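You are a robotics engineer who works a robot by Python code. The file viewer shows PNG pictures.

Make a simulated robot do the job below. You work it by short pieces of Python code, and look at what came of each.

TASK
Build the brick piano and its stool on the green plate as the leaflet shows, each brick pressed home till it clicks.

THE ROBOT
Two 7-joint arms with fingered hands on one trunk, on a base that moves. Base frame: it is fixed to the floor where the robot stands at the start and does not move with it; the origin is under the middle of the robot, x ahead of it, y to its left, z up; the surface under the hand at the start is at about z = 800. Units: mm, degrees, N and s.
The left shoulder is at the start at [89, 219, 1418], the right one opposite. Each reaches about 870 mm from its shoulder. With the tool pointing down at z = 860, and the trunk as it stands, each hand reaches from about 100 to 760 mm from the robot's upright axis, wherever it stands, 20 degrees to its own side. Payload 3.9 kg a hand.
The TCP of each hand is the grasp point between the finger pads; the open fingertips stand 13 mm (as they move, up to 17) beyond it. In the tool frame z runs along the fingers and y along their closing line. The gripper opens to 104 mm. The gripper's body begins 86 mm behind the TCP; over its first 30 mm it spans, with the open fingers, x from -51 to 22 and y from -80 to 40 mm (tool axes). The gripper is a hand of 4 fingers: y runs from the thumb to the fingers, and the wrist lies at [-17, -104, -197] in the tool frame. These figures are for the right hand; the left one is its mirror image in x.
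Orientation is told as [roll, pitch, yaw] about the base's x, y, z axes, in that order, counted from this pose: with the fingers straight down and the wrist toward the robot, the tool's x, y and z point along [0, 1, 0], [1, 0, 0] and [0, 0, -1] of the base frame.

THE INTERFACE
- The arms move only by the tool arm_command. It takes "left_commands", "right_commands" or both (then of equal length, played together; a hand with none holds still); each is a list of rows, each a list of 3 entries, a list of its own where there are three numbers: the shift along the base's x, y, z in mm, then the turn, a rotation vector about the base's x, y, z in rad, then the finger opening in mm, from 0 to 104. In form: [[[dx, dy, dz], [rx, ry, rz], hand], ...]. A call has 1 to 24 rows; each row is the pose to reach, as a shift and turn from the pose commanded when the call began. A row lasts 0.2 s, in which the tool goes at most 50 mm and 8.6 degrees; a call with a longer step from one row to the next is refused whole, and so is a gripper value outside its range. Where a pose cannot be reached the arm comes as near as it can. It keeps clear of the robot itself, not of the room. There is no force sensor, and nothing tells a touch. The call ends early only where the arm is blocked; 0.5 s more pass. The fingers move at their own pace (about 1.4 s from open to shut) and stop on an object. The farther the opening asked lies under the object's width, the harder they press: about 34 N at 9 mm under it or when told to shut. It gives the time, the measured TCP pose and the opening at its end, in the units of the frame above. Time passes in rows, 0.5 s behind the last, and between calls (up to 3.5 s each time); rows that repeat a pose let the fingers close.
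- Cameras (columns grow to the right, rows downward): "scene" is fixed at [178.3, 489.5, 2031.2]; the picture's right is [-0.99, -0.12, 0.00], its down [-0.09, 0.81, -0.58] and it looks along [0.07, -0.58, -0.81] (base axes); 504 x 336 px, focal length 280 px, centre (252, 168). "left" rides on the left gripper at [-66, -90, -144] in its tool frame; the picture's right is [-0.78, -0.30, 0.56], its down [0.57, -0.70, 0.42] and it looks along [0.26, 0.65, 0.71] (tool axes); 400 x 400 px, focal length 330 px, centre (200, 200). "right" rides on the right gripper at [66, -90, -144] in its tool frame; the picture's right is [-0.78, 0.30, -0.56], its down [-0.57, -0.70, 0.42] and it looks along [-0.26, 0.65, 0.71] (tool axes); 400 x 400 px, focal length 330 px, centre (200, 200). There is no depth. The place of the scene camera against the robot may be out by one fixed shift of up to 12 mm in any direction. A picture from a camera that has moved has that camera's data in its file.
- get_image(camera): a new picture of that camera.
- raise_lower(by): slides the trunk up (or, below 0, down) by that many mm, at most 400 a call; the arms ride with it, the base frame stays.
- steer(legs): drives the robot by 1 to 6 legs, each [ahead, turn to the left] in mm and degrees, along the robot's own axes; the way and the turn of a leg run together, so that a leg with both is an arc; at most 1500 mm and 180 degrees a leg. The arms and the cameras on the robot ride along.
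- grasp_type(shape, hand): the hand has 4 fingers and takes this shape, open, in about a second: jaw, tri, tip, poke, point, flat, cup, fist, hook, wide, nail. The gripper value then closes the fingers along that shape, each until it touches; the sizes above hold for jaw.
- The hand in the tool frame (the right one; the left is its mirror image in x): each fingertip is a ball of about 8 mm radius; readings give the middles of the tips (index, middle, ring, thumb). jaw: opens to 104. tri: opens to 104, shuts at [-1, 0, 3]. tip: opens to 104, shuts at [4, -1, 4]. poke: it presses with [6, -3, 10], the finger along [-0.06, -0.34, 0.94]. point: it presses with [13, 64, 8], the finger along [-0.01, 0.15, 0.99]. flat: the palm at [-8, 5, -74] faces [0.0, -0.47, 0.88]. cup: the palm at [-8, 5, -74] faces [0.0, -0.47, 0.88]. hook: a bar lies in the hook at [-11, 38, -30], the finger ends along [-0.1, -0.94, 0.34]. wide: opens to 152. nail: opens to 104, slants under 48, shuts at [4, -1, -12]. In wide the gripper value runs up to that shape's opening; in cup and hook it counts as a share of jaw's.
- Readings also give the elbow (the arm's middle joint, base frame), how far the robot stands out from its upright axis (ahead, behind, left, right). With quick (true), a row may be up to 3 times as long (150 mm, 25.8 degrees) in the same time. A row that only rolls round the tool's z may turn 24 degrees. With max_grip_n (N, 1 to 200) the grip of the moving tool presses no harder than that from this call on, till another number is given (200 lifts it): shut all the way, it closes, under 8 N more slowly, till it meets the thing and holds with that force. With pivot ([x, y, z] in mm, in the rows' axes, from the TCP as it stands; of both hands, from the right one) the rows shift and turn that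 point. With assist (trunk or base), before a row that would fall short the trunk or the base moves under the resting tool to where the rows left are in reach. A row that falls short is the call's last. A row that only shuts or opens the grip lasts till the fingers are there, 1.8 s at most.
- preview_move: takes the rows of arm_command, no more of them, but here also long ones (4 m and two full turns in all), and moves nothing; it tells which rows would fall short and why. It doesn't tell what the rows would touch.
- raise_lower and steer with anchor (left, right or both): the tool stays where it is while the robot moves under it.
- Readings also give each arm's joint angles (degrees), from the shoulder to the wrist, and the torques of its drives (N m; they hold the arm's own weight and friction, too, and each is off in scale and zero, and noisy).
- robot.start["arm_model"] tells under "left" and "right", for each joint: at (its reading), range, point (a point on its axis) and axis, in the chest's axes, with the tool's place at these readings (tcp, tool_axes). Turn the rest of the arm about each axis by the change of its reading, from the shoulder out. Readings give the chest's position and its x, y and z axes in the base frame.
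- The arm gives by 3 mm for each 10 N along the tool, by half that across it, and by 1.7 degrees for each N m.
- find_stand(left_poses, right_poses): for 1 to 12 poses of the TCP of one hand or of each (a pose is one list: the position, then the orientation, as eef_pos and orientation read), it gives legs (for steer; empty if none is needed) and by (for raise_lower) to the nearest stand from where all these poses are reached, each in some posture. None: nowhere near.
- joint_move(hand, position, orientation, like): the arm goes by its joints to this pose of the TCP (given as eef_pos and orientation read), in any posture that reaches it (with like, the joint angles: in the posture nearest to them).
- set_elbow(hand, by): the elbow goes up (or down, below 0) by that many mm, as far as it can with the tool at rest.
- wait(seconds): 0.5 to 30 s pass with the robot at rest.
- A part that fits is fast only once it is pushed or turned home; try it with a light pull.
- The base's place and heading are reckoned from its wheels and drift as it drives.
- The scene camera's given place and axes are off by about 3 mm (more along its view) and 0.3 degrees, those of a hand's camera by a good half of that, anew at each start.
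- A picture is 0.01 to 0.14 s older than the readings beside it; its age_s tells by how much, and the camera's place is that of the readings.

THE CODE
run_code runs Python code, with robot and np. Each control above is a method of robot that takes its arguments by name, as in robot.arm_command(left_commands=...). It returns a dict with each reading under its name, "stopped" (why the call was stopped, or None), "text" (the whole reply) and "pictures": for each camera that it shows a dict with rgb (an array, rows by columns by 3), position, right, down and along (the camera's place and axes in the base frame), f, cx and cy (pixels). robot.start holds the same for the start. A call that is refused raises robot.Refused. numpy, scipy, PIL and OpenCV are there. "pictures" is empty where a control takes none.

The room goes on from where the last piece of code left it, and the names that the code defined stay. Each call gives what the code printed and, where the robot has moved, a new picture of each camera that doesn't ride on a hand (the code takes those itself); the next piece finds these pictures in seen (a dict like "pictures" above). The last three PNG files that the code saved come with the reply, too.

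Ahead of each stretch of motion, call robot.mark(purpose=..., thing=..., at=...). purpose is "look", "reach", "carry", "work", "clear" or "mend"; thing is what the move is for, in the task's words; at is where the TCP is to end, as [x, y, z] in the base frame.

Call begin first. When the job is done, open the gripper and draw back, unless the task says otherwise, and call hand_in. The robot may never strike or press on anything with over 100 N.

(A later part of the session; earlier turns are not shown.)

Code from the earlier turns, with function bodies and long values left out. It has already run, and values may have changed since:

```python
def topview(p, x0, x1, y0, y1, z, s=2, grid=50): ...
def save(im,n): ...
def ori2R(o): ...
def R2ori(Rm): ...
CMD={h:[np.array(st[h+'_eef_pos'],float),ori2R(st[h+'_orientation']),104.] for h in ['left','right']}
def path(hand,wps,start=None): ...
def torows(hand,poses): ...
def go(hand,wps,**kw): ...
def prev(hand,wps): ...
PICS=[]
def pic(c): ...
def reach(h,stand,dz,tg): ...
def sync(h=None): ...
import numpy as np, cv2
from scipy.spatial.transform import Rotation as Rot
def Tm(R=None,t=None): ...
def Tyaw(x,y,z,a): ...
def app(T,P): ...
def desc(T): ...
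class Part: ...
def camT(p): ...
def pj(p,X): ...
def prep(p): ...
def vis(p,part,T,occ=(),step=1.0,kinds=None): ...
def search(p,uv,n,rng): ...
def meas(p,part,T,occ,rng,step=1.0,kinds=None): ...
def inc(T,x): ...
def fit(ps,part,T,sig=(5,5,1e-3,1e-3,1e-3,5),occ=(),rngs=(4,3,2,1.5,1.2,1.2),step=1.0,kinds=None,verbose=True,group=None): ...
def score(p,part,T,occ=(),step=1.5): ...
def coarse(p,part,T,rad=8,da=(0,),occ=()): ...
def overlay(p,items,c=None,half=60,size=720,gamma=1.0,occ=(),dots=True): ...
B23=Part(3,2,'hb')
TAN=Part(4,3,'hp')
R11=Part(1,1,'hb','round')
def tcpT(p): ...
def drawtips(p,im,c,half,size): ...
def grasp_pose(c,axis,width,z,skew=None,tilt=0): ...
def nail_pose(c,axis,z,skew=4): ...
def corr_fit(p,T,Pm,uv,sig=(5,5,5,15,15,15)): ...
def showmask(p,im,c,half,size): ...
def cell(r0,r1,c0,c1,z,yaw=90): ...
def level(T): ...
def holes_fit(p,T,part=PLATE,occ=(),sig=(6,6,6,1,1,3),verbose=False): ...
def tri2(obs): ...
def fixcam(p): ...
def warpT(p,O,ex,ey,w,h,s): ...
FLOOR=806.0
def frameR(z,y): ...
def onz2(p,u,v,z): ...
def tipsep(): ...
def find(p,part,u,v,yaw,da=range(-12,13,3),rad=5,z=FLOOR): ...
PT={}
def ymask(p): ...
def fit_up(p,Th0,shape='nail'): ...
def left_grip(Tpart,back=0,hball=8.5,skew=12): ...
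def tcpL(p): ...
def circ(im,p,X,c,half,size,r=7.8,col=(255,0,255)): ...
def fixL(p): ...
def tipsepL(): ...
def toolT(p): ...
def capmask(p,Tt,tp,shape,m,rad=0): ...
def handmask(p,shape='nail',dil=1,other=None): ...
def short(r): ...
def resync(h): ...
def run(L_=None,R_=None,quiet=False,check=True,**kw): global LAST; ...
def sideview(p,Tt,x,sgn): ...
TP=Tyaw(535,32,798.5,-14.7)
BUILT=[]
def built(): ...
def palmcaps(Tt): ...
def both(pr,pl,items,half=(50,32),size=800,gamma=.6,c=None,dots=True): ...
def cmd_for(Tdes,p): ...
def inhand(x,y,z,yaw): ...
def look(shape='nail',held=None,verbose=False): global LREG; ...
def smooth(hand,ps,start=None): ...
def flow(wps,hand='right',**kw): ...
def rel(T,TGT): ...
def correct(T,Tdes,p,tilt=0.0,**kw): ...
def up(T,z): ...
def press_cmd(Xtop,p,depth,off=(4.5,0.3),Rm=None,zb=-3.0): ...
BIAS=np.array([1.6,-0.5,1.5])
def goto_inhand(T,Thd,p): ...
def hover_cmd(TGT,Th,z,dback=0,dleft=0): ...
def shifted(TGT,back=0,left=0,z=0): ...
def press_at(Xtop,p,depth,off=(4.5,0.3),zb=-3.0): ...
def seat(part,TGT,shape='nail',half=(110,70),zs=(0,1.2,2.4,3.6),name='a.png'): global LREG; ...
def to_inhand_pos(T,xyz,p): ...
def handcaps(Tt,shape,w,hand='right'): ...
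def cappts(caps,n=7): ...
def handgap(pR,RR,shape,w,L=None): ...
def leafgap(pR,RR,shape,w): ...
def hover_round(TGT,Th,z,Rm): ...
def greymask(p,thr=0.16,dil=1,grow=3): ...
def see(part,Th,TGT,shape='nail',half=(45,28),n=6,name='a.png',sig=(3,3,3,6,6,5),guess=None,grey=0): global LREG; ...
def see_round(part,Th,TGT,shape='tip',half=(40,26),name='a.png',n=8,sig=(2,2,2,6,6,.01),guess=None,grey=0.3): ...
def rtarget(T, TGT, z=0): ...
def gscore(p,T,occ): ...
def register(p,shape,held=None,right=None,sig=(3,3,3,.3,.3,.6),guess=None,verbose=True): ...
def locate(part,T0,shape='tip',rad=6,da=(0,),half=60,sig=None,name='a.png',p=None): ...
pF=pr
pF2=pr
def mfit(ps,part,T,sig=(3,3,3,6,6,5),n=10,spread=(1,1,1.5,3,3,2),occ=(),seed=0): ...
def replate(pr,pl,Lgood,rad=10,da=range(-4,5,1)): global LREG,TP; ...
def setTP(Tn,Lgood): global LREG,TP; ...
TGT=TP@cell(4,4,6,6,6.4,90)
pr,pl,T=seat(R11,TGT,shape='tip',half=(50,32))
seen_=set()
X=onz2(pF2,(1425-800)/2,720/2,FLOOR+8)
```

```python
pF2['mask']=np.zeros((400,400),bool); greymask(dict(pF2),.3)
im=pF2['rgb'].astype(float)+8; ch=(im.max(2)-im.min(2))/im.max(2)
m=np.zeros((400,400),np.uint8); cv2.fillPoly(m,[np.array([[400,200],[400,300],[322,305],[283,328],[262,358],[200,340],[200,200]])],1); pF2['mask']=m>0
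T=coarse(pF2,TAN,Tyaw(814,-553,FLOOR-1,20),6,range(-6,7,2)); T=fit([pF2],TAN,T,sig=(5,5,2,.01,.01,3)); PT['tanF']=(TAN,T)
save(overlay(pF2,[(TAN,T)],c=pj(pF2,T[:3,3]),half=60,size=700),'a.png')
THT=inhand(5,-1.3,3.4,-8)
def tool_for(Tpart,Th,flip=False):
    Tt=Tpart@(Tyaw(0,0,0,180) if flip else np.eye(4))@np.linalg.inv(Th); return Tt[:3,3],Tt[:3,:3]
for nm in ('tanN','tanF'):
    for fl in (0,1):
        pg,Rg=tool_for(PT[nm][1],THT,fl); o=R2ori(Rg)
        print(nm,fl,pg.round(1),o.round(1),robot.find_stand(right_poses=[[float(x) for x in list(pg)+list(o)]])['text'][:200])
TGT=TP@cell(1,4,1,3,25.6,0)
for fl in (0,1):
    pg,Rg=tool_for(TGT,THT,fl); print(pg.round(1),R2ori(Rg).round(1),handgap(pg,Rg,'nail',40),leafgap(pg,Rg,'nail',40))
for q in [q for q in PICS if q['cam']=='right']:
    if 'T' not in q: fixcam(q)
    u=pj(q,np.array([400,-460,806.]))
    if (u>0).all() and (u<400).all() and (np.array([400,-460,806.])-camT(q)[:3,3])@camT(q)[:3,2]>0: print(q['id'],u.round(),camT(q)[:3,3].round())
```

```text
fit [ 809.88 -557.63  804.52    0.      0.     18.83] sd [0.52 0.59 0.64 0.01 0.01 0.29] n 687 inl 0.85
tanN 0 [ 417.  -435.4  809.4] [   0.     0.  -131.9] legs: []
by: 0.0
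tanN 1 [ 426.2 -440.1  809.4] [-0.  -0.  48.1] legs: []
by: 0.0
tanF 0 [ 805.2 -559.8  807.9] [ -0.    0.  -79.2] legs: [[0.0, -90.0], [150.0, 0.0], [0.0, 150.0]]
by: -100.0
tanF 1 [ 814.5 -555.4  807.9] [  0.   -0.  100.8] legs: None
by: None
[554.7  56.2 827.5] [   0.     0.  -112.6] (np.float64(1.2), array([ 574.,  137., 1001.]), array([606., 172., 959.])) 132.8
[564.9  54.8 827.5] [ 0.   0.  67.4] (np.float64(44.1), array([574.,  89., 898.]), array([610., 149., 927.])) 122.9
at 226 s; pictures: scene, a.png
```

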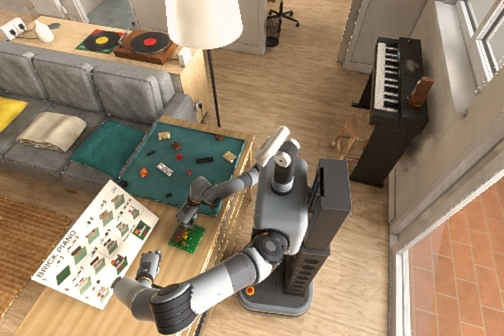

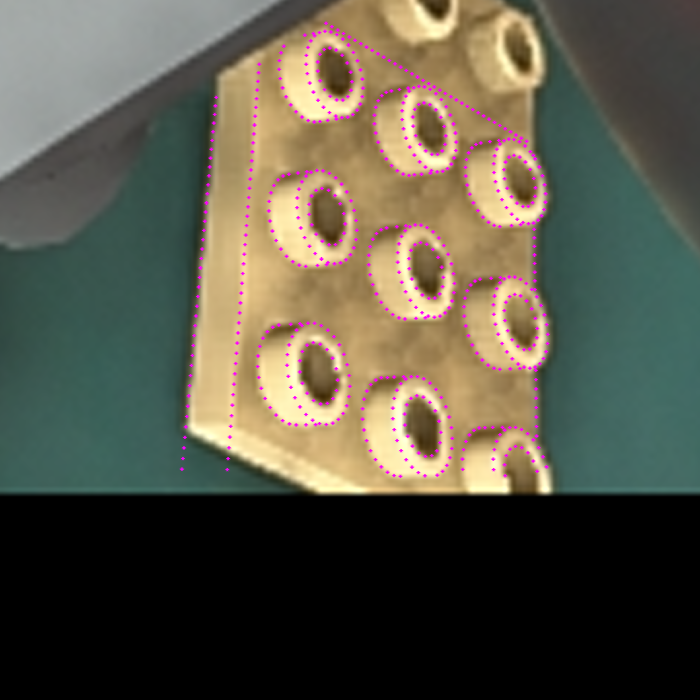

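```python
T=Tyaw(825,-552.4,FLOOR-1.4,18.8); T=fit([pF2],TAN,T,sig=(5,5,2,.01,.01,3)); PT['tanF']=(TAN,T)
pg,Rg=tool_for(T,THT,0); pg[2]=809.4
ax=Rg[:,1]
for tilt in (0,-5,-10,-15,5,10):
    Rt=Rot.from_rotvec(np.radians(tilt)*ax).as_matrix()@Rg
    t=prev('right',[dict(p=[560,-100,900]),dict(p=[650,-400,900],R=ori2R([0,0,-20])),dict(p=pg+[-60,0,60],R=Rt),dict(p=pg+[0,0,30]),dict(p=pg)])
    print(tilt,Rt[:,2].round(2),t.split('\n')[0][:420])
am=robot.start['arm_model']['right']; print(am)
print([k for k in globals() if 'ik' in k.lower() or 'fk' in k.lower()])
```

```text
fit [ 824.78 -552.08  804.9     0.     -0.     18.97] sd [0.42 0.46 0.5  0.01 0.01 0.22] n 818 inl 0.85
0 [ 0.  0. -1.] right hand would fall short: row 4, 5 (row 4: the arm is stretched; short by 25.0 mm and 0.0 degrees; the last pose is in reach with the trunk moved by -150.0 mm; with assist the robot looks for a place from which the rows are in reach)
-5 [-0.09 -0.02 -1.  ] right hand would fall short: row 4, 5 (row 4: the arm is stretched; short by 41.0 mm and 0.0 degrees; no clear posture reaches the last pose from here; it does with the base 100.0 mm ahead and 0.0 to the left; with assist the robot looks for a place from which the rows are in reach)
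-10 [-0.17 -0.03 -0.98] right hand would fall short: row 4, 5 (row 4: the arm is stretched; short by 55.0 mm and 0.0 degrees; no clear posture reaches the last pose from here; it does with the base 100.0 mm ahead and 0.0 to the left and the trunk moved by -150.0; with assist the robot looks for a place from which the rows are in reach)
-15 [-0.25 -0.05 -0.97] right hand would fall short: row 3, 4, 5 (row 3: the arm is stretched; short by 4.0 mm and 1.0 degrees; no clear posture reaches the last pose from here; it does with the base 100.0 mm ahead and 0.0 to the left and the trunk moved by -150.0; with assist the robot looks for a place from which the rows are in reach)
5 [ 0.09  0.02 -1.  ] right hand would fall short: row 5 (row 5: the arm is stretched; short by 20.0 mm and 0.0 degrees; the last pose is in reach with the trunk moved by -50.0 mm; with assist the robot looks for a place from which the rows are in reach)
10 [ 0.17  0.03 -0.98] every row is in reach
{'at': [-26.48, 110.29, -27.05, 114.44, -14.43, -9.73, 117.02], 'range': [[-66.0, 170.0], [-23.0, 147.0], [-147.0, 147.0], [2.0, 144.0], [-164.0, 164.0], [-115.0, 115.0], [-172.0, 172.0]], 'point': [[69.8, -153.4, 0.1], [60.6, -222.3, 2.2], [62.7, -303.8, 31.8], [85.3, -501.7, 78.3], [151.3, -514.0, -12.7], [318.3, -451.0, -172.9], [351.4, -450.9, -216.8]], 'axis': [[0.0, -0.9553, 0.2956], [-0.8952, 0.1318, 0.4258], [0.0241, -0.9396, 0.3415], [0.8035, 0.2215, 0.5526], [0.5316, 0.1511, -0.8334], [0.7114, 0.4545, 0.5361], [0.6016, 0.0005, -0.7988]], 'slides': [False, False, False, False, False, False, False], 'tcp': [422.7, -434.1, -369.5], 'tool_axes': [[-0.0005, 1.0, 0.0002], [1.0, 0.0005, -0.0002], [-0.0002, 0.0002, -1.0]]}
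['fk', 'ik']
at 228 s; pictures: scene
```

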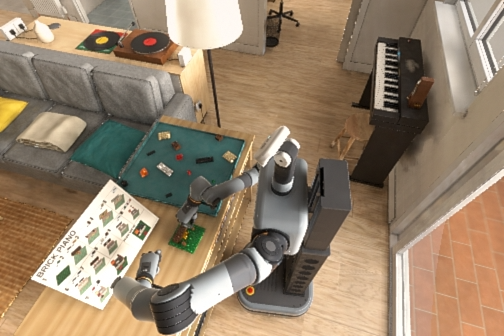

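```python
pg,Rg=tool_for(PT['tanN'][1],THT,1)
p0=CMD['right'][0].copy()
robot.mark(purpose='clear',thing='brown round 1x1 leg',at=list(p0+[-4,-14,44]))
go('right',[dict(p=p0+[0,0,20],v=20),dict(p=p0+[-4,-14,44])])
robot.mark(purpose='reach',thing='tan 4x3 plate',at=list(pg))
LAST=robot.grasp_type(shape='nail',hand='right'); CMD['right'][2]=98
flow([dict(p=pg+[25,110,72],R=Rg,w=41),dict(p=pg+[0,0,28]+BIAS,v=38)])
pr,T=locate(TAN,PT['tanN'][1],shape='nail',da=range(-4,5,2),half=110)
```

```text
right t 229.4 pos [525.4 -21.9 878.4] ori [0.0, 0.1, 47.4] w 0.1 | err [ 0.6 -2.4  1. ] [-0.1  0.1 -0.1] stop None
Traceback (most recent call last):
  File "code123", line 7, in <module>
    flow([dict(p=pg+[25,110,72],R=Rg,w=41),dict(p=pg+[0,0,28]+BIAS,v=38)])
    ~~~~^^^^^^^^^^^^^^^^^^^^^^^^^^^^^^^^^^^^^^^^^^^^^^^^^^^^^^^^^^^^^^^^^^
  File "code64", line 8, in flow
    ps=smooth(hand,path(hand,wps)); return run(None,ps,**kw) if hand=='right' else run(ps,None,**kw)
                                           ~~~^^^^^^^^^^^^^^
  File "code57", line 17, in run
    if 'fall short' in t: raise RuntimeError(t)
                          ^^^^^^^^^^^^^^^^^^^^^
RuntimeError: right hand would fall short: row 5, 6, 7, 8, 9, 10, 11, 12, 13 (row 5: the arm would meet the robot's body; short by 16.0 mm and 0.0 degrees; another posture of the arm reaches the last pose; with assist the robot looks for a place from which the rows are in reach)
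right fingertips at the last pose, as now bent (base frame): [[453.0, -395.0, 834.0], [434.0, -450.0, 885.0], [445.0, -466.0, 895.0], [389.0, -484.0, 837.0]]
at 230 s; pictures: scene
```

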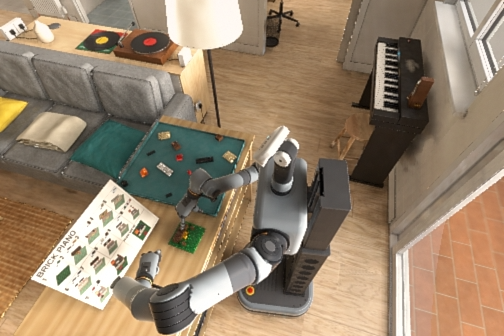

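```python
print(LAST['right_joint angles'],LAST['right_elbow'])
def prevrows(hand,ps):
    return robot.preview_move(**{hand+'_commands':torows(hand,ps[:24])})['text'].split('\n')[0][:330]
for via in ([[560,-250,890],[500,-440,880]],[[540,-330,885],[470,-445,870]],[[600,-300,890],[520,-480,880]]):
  for yv in (48,20,0):
    wps=[dict(p=via[0],R=ori2R([0,0,yv]),w=41),dict(p=via[1],R=ori2R([0,0,(yv+48)/2])),dict(p=pg+[0,0,28],R=Rg),dict(p=pg)]
    ps=path('right',wps); print(via,yv,len(ps),prevrows('right',ps))
```

```text
[8.5, 20.4, -37.0, 133.5, 21.8, -88.0, 6.1] [236.8, -305.0, 896.7]
[[560, -250, 890], [500, -440, 880]] 48 15 every row is in reach
[[560, -250, 890], [500, -440, 880]] 20 15 every row is in reach
[[560, -250, 890], [500, -440, 880]] 0 16 every row is in reach
[[540, -330, 885], [470, -445, 870]] 48 15 every row is in reach
[[540, -330, 885], [470, -445, 870]] 20 15 every row is in reach
[[540, -330, 885], [470, -445, 870]] 0 17 every row is in reach
[[600, -300, 890], [520, -480, 880]] 48 16 every row is in reach
[[600, -300, 890], [520, -480, 880]] 20 16 every row is in reach
[[600, -300, 890], [520, -480, 880]] 0 17 every row is in reach
at 233 s; pictures: scene
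```

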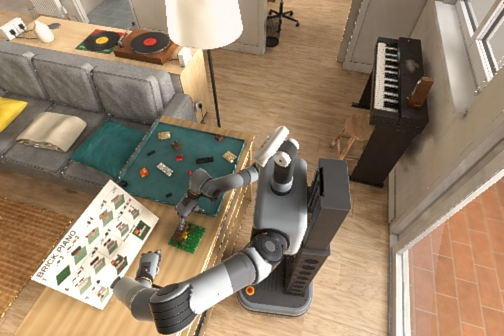

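```python
flow([dict(p=[540,-330,885],R=Rg,w=41),dict(p=[470,-440,866]),dict(p=pg+[0,0,28]+BIAS,v=30)])
print(LAST['right_joint angles'],LAST['right_elbow'])
pr,T=locate(TAN,PT['tanN'][1],shape='nail',da=range(-4,5,2),half=110)
```

```text
right t 238.5 pos [ 427.9 -441.4  838.7] ori [-0.2, -0.1, 48.3] w 40.8 | err [ 0.1 -0.8 -0.2] [-0.1 -0.2  0.2] stop None
[-25.7, 31.8, 35.1, 124.7, 76.8, -92.6, -54.1] [61.0, -380.3, 952.0]
fit [ 419.7  -437.87  806.92    0.     -0.    -33.86] sd [0.18 0.08 0.34 0.01 0.01 0.15] n 975 inl 0.90
score 0.58 in hand [   9.09   -2.48   31.7  -179.95    0.01  172.19] (array([ 10. ,  27.4, -12. ]), array([ -0.2, -28.8, -12.8]), np.float64(57.1), array([-11.7,  -2.9, -46.3]))
at 239 s; pictures: scene, a.png
```

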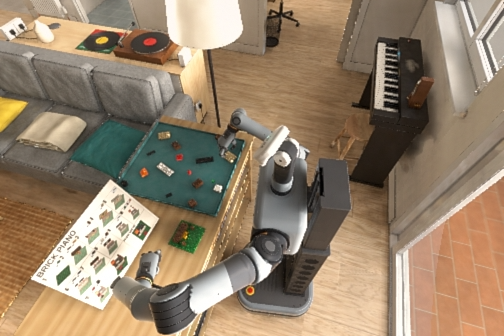

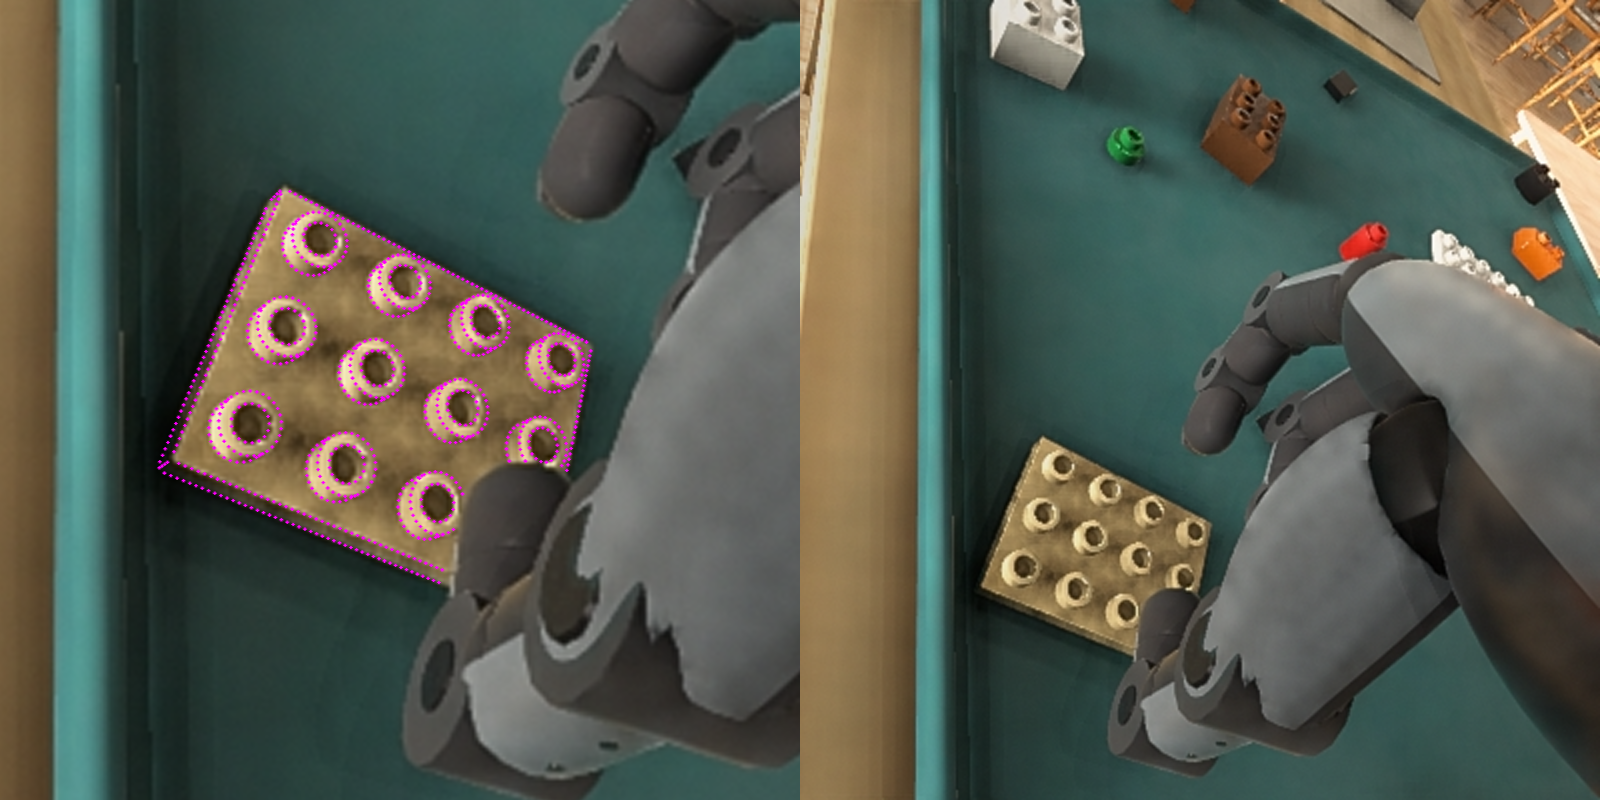

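```python
for uv in ((65,350),(65,250),(88,350),(88,250)):
    print(onz2(pr,*uv,826).round(),onz2(pr,*uv,806).round())
THT=inhand(5,-0.9,3.4,172)
pc,Rc=goto_inhand(T,up(np.eye(4),0)@THT,pr); print(pc,R2ori(Rc))
robot.mark(purpose='reach',thing='tan 4x3 plate',at=list(pc))
go('right',[dict(p=pc+[0,0,12],R=Rc),dict(p=pc+[0,0,4.5])])
pr,T=locate(TAN,T,shape='nail',rad=3,da=(-1,0,1),half=100)
```

```text
[ 361. -463.  826.] [ 366. -463.  806.]
[ 368. -419.  826.] [ 374. -413.  806.]
[ 370. -466.  826.] [ 376. -466.  806.]
[ 379. -421.  826.] [ 386. -415.  806.]
[ 423.62782516 -439.10293422  810.59972146] [-0.00226384 -0.04735725 47.95358616]
right t 239.5 pos [ 424.1 -439.5  814. ] ori [-0.1, 0.1, 47.9] w 40.8 | err [ 0.5 -0.4 -1.1] [-0.2  0.  -0.1] stop None
fit [ 419.97 -438.59  806.76    0.      0.    -33.83] sd [0.22 0.1  0.36 0.01 0.01 0.19] n 771 inl 0.89
score 0.58 in hand [   4.69   -1.33    6.81 -179.94   -0.04  171.69] (array([ 10. ,  27.4, -12. ]), array([ -0.2, -28.8, -12.8]), np.float64(57.1), array([-11.7,  -2.9, -46.3]))
at 240 s; pictures: scene, a.png
```

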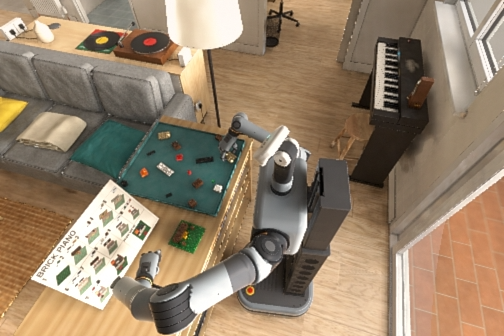

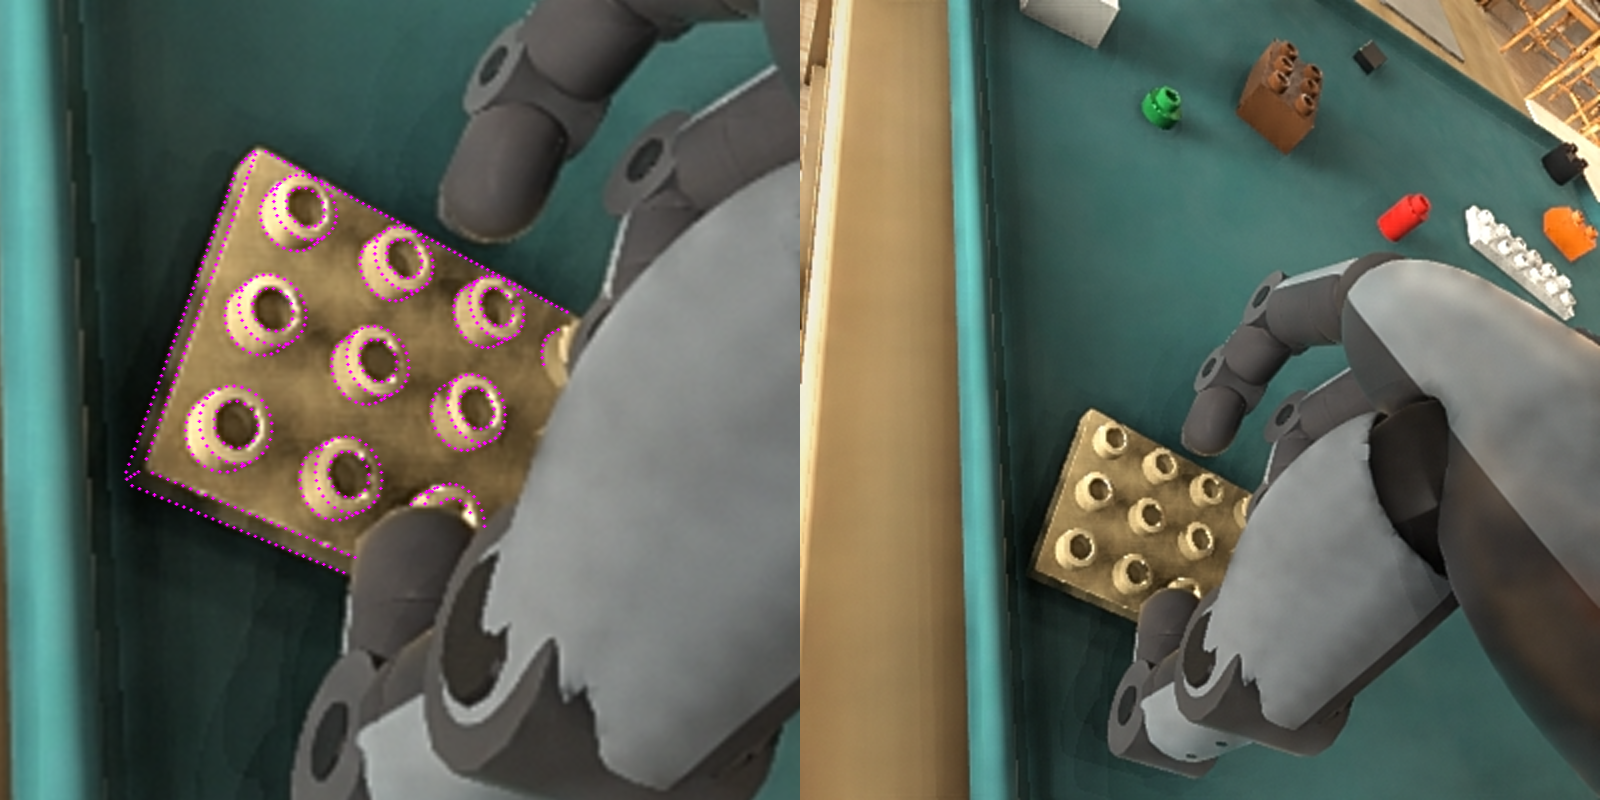

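```python
p0=CMD['right'][0].copy()
go('right',[dict(p=p0+[0,0,-1],w=37.5),dict(p=p0+[0,0,-3.6]),dict(w=0),dict(n=3)],max_grip_n=8)
pr,T=locate(TAN,T,shape='nail',rad=3,da=(-4,-2,0,2,4),half=100,sig=(3,3,1.5,3,3,4))
```

```text
right t 243.7 pos [ 423.6 -438.7  811. ] ori [-0.1, 0.0, 47.7] w 32.5 | err [-0.   0.4 -0.5] [-0.1 -0.  -0.3] stop None
fit [ 420.72 -437.88  806.53    0.2     0.13  -30.28] sd [0.33 0.17 0.48 0.51 0.45 0.22] n 709 inl 0.88
score 0.58 in hand [   3.85   -0.22    4.35 -179.74   -0.1   168.06] (array([  8.7,  23.3, -11.3]), array([ -0.2, -24.8, -13.2]), np.float64(49.0), array([-11.5,  -2.7, -52.7]))
at 244 s; pictures: scene, a.png
```

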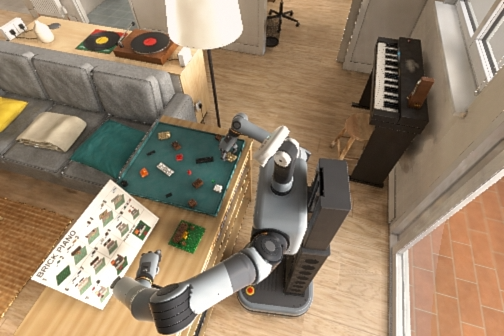

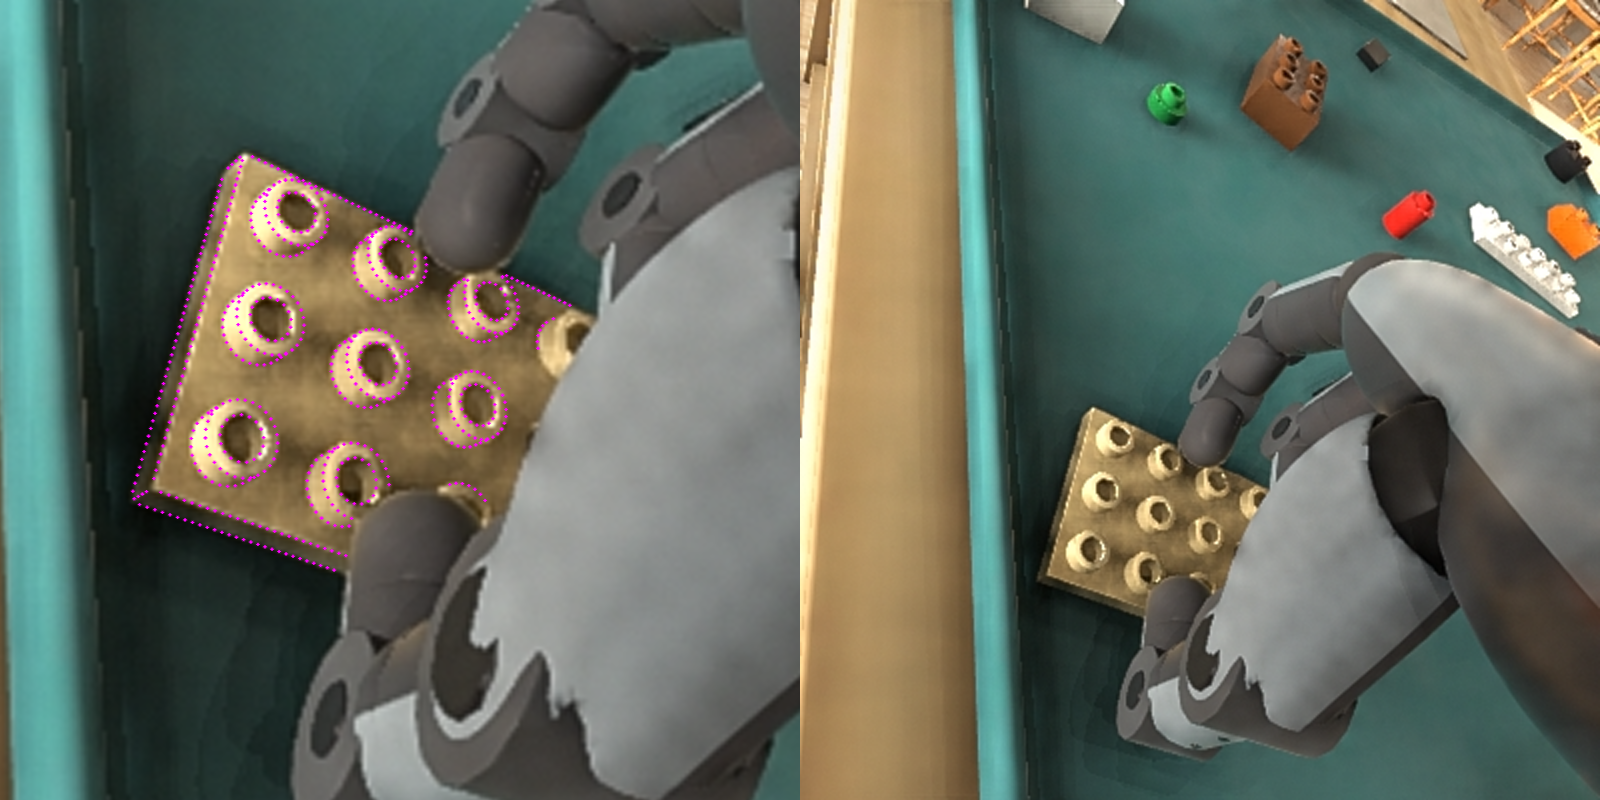

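```python
Th=np.linalg.inv(tcpT(pr))@T
TGT=TP@cell(1,4,1,3,25.6,180)
robot.mark(purpose='carry',thing='tan 4x3 plate',at=list(hover_cmd(TGT,Th,3)[0]))
go('right',[dict(p=CMD['right'][0]+[0,0,14],v=7)])
pr=pic('right'); fixcam(pr)
pr,T=locate(TAN,tcpT(pr)@Th,shape='nail',rad=3,da=(-2,0,2),half=100,sig=(3,3,3,4,4,4),p=pr)
print(hover_cmd(TGT,Th,3)[0],R2ori(hover_cmd(TGT,Th,3)[1]))
```

```text
right t 244.9 pos [ 422.3 -440.3  823.9] ori [-0.2, 0.0, 47.9] w 32.4 | err [-1.3 -1.2 -1.6] [-0.2 -0.1 -0.1] stop None
fit [ 418.03 -435.88  819.36    0.19    1.16  -31.12] sd [0.36 0.19 0.52 0.56 0.49 0.24] n 712 inl 0.76
score 0.51 in hand [   4.43   -0.15    4.55 -179.71   -1.2   168.86] (array([  8.7,  23.3, -11.3]), array([  0.7, -25. , -13.2]), np.float64(49.0), array([-11.2,  -1.5, -57.1]))
[557.89670449  56.49232965 832.96370077] [  -0.15661288    0.23579158 -116.53665732]
at 245 s; pictures: scene, a.png
```

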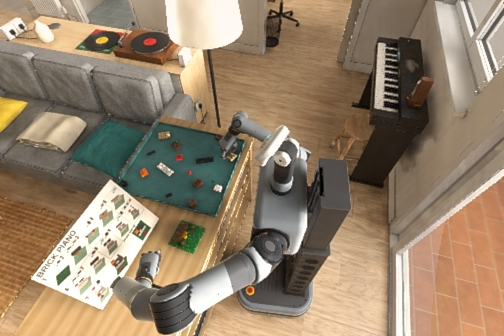

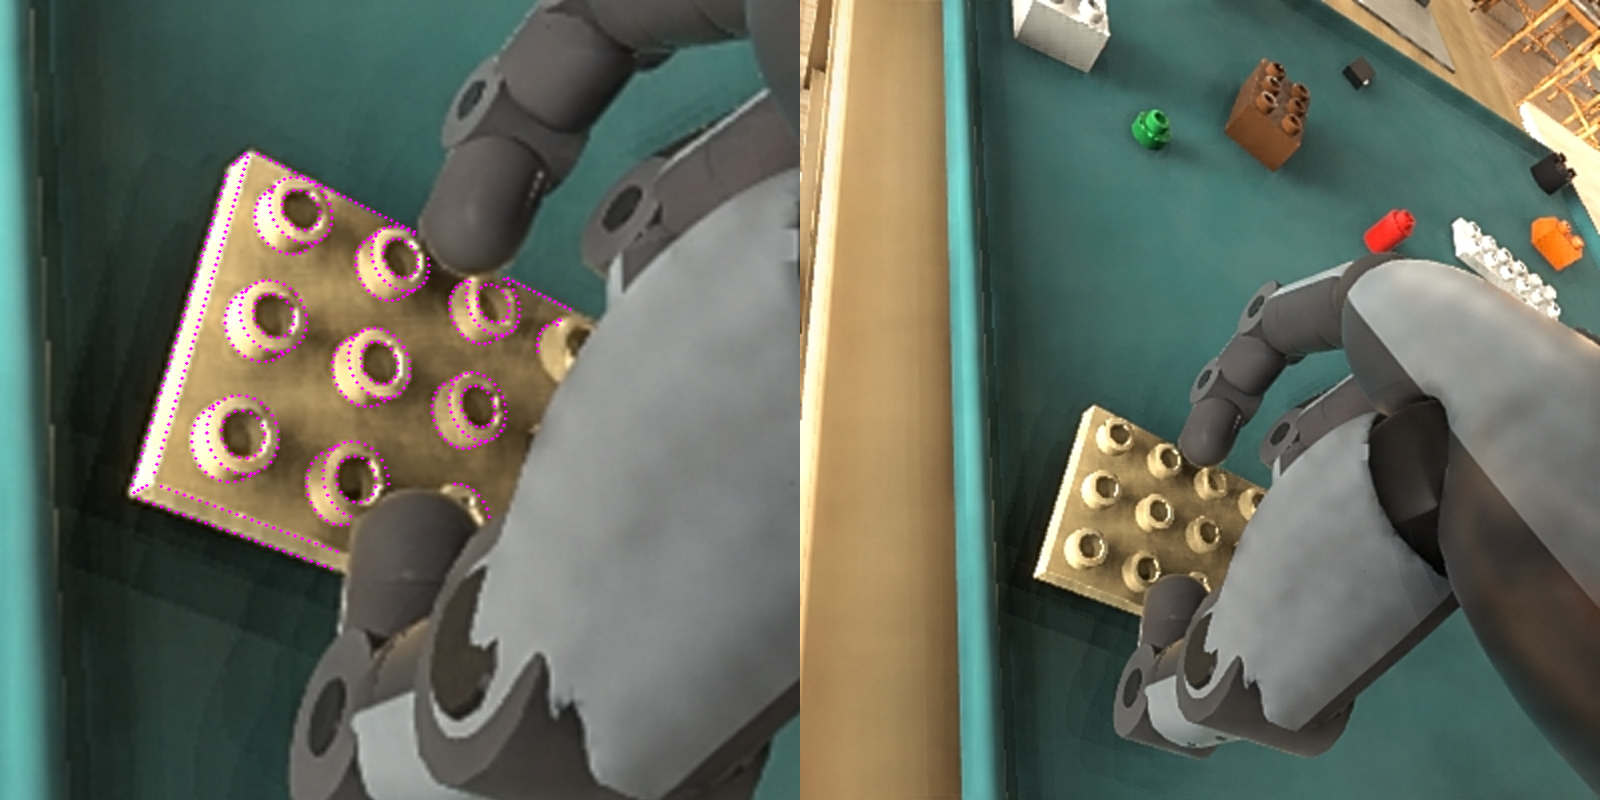

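```python
Th=inhand(4.3,-0.2,4.5,168.7)
TGT=TP@cell(1,4,1,3,25.6,0)
ph,Rh=hover_cmd(TGT,Th,11); ph=ph-BIAS+np.array([2.5,-0.3,0.3]); print(ph,R2ori(Rh))
robot.mark(purpose='carry',thing='tan 4x3 plate',at=list(ph-[0,0,8]))
flow([dict(p=[450,-432,848],v=22),dict(p=[535,-335,856],v=36),dict(p=ph+[-4,-60,16],R=Rh,v=40),dict(p=ph+[0,0,7],v=25),dict(p=ph)])
print(tipsep(),LAST['right_joint angles'],LAST['right_elbow'])
pr,pl,T,Th2=see(TAN,Th,TGT,half=(95,65),n=4,grey=0.15)
```

```text
[566.28847013  53.49357423 839.9       ] [ 0.   0.  64.1]
right t 249.4 pos [566.7  52.4 840.4] ori [-0.2, 0.2, 64.1] w 31.5 | err [ 0.4 -1.1  0.5] [-0.3 -0.1  0. ] stop None
(array([  8.7,  23.3, -11.3]), array([ -1. , -23.9, -13.3]), np.float64(48.2), array([-11.2,  -1.5, -57.1])) [19.2, 12.9, -39.6, 114.2, 30.9, -81.4, -8.8] [288.3, -262.5, 906.0]
score 0.95 fit [559.58  54.99 833.66  -0.38   1.13 -15.55] sd [0.08 0.08 0.09 0.26 0.24 0.16] n 1575 inl 0.75
in hand [  4.35  -0.85   4.06 179.5   -1.37 168.63] cmd-act [ 2.5 -0.3  2.2]
off target: back -0.12 left -0.55 up 9.56 | rot about back -0.4 left 1.1 up -0.9
at 252 s; pictures: scene, a.png
```

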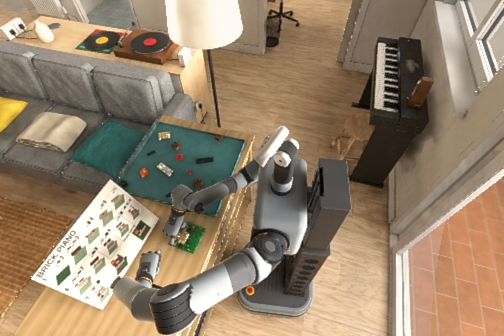

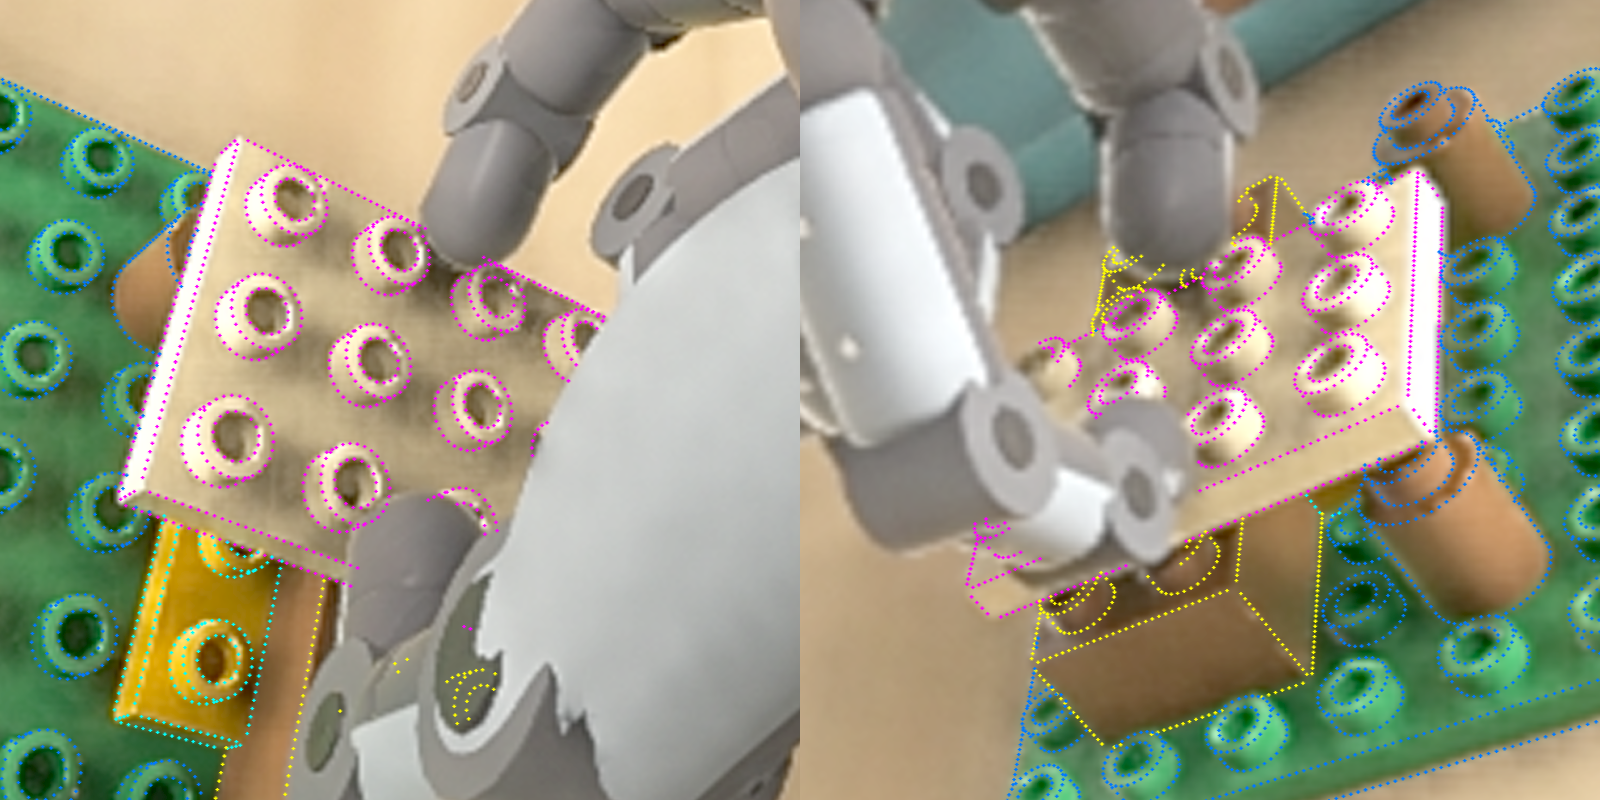

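```python
go('right',[correct(T,up(TGT,5.0),pr,tilt=0.5,v=3)])
pr,pl,T,Th2=see(TAN,Th2,TGT,half=(95,65),n=3,grey=0.15)
```

```text
right t 254.4 pos [565.9  52.7 835.1] ori [-0.6, -0.2, 65.1] w 31.5 | err [-0.6 -1.4 -0.3] [-0.1 -0.   0. ] stop None
score 0.94 fit [559.57  55.24 829.12  -0.27   0.54 -14.53] sd [0.08 0.08 0.09 0.27 0.24 0.16] n 1564 inl 0.77
in hand [  4.31  -0.84   4.08 179.43  -1.18 168.66] cmd-act [ 2.8 -0.   2.1]
off target: back -0.19 left -0.31 up 5.02 | rot about back -0.3 left 0.5 up 0.1
at 257 s; pictures: scene, a.png
```

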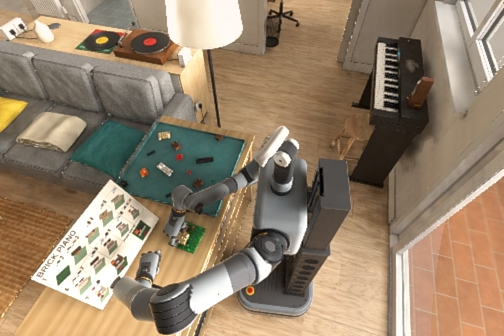

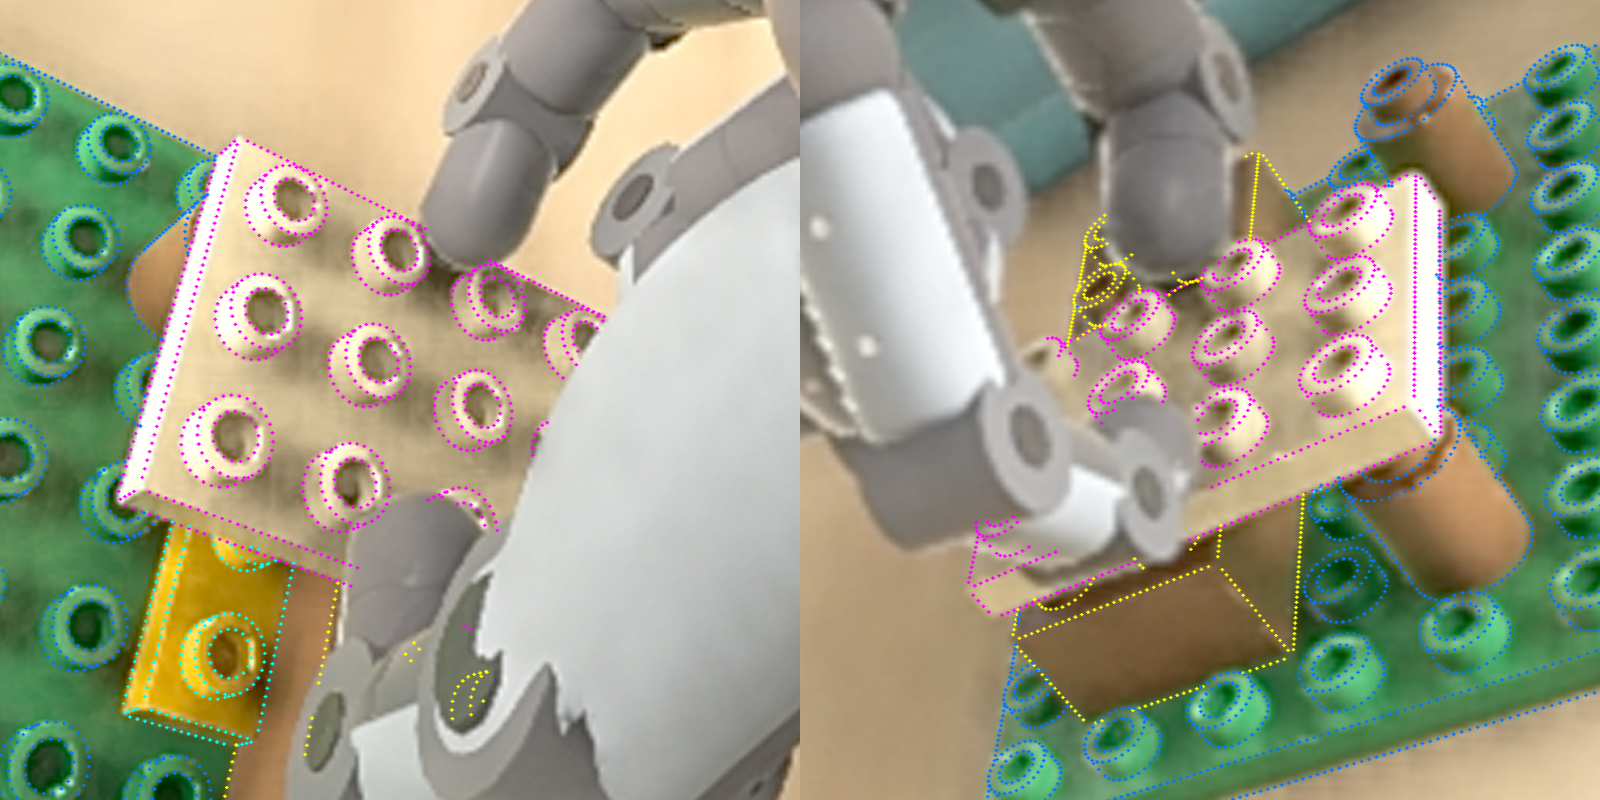

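```python
wp=correct(T,up(TGT,3.6),pr,tilt=0.0)
go('right',[wp,dict(p=wp['p']+[0,0,-2])])
pr,pl,T,Th2=see(TAN,Th2,TGT,half=(95,65),n=3,grey=0.15)
```

```text
right t 259.2 pos [566.7  54.8 833.5] ori [-0.6, -0.2, 65.0] w 31.6 | err [-0.1  0.5  1.5] [-0.1 -0.   0. ] stop None
score 0.92 fit [560.05  55.29 827.57  -0.06   0.39 -14.59] sd [0.08 0.08 0.1  0.28 0.25 0.16] n 1568 inl 0.72
in hand [  4.21  -0.73   4.13 179.66  -1.03 168.57] cmd-act [2.7 0.2 0.2]
off target: back 0.26 left -0.14 up 3.47 | rot about back -0.1 left 0.4 up 0.0
at 261 s; pictures: scene, a.png
```

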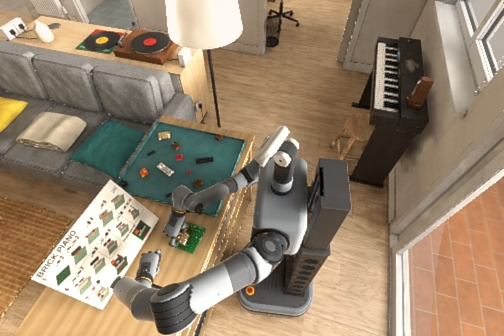

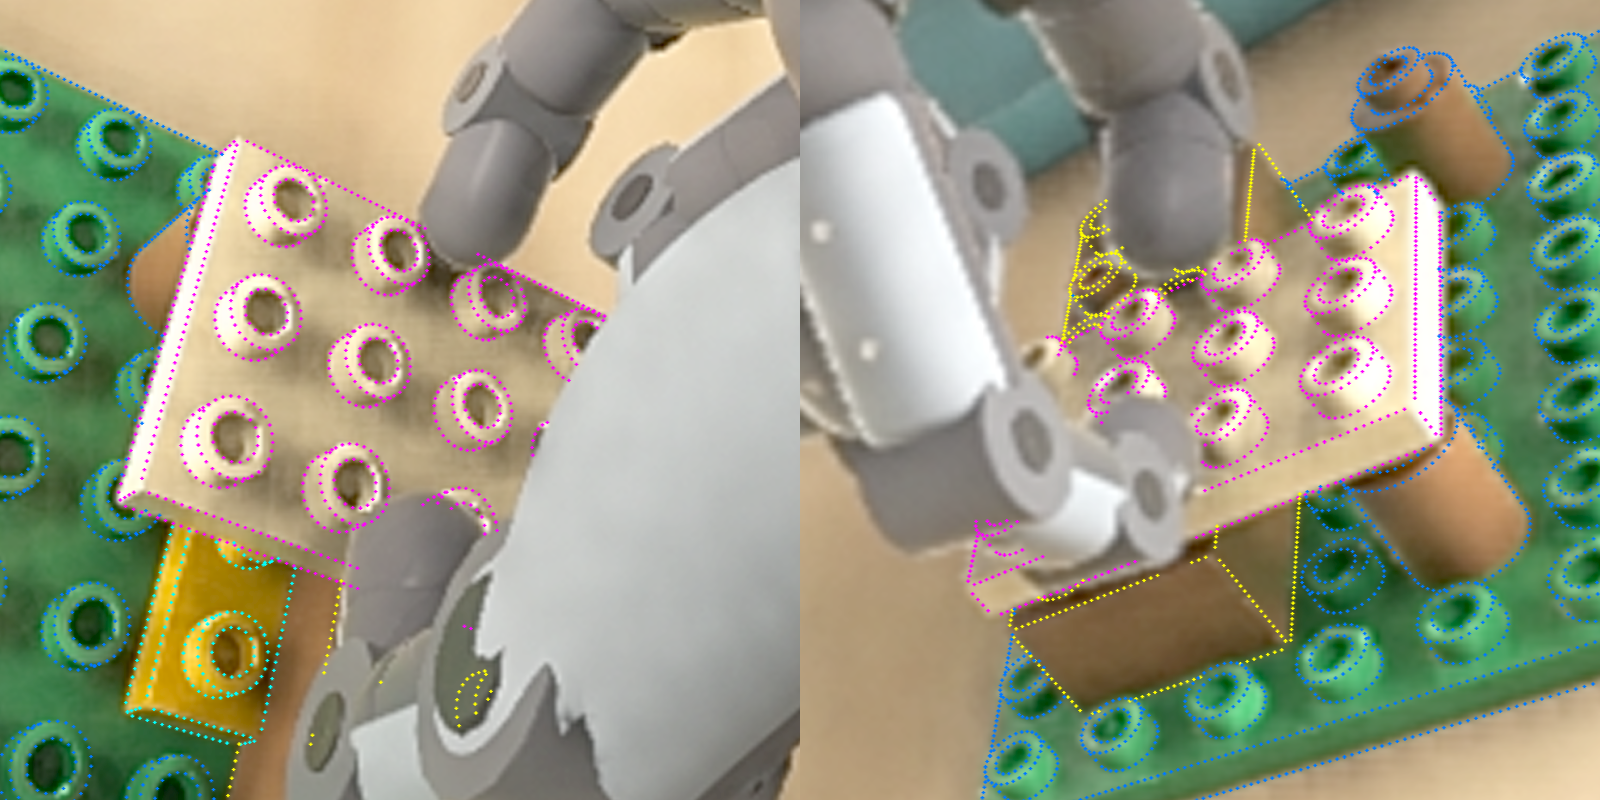

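```python
p0=CMD['right'][0].copy()
def top_pt(r,c,z): return app(TP,[56-16*r,56-16*c,z])
Xtop=top_pt(1.95,1.9,32+4.1); pc=press_at(Xtop,pr,13); print(pc,p0)
robot.mark(purpose='clear',thing='tan 4x3 plate',at=list(p0+[0,0,14]))
go('right',[dict(w=42),dict(p=p0+[0,0,14],v=7)])
robot.mark(purpose='work',thing='tan 4x3 plate',at=list(pc))
go('right',[dict(p=[pc[0],pc[1],p0[2]+14],w=0,wnow=True),dict(w=0,n=2)],max_grip_n=15)
pr,pl,T=seat(TAN,TGT,half=(95,65),zs=(3.4,))
print(tipsep())
```

```text
[575.37647926  52.78783624 818.85628498] [566.77855154  54.30518731 831.9570215 ]
right t 263.2 pos [567.1  54.6 844.5] ori [-0.6, -0.2, 65.1] w 41.7 | err [ 0.3  0.3 -1.5] [-0.1 -0.   0.1] stop None
right t 264.4 pos [575.6  52.7 845.5] ori [-0.6, -0.2, 65.1] w 21.0 | err [ 0.2 -0.1 -0.5] [-0.1 -0.   0.1] stop None
score 1.01 tool [572.96  52.29 844.55 179.53   0.66 154.01] cmd-act [2.4 0.5 1.4]
off target: back 0.24 left -0.14 up 3.51 | rot about back 0.1 left 0.3 up 0.1
(array([  8.1,  13.7, -12. ]), array([  0.1, -20.9, -12.2]), np.float64(35.5), array([-11.7,  -4.4, -45.7]))
at 265 s; pictures: scene, a.png
```

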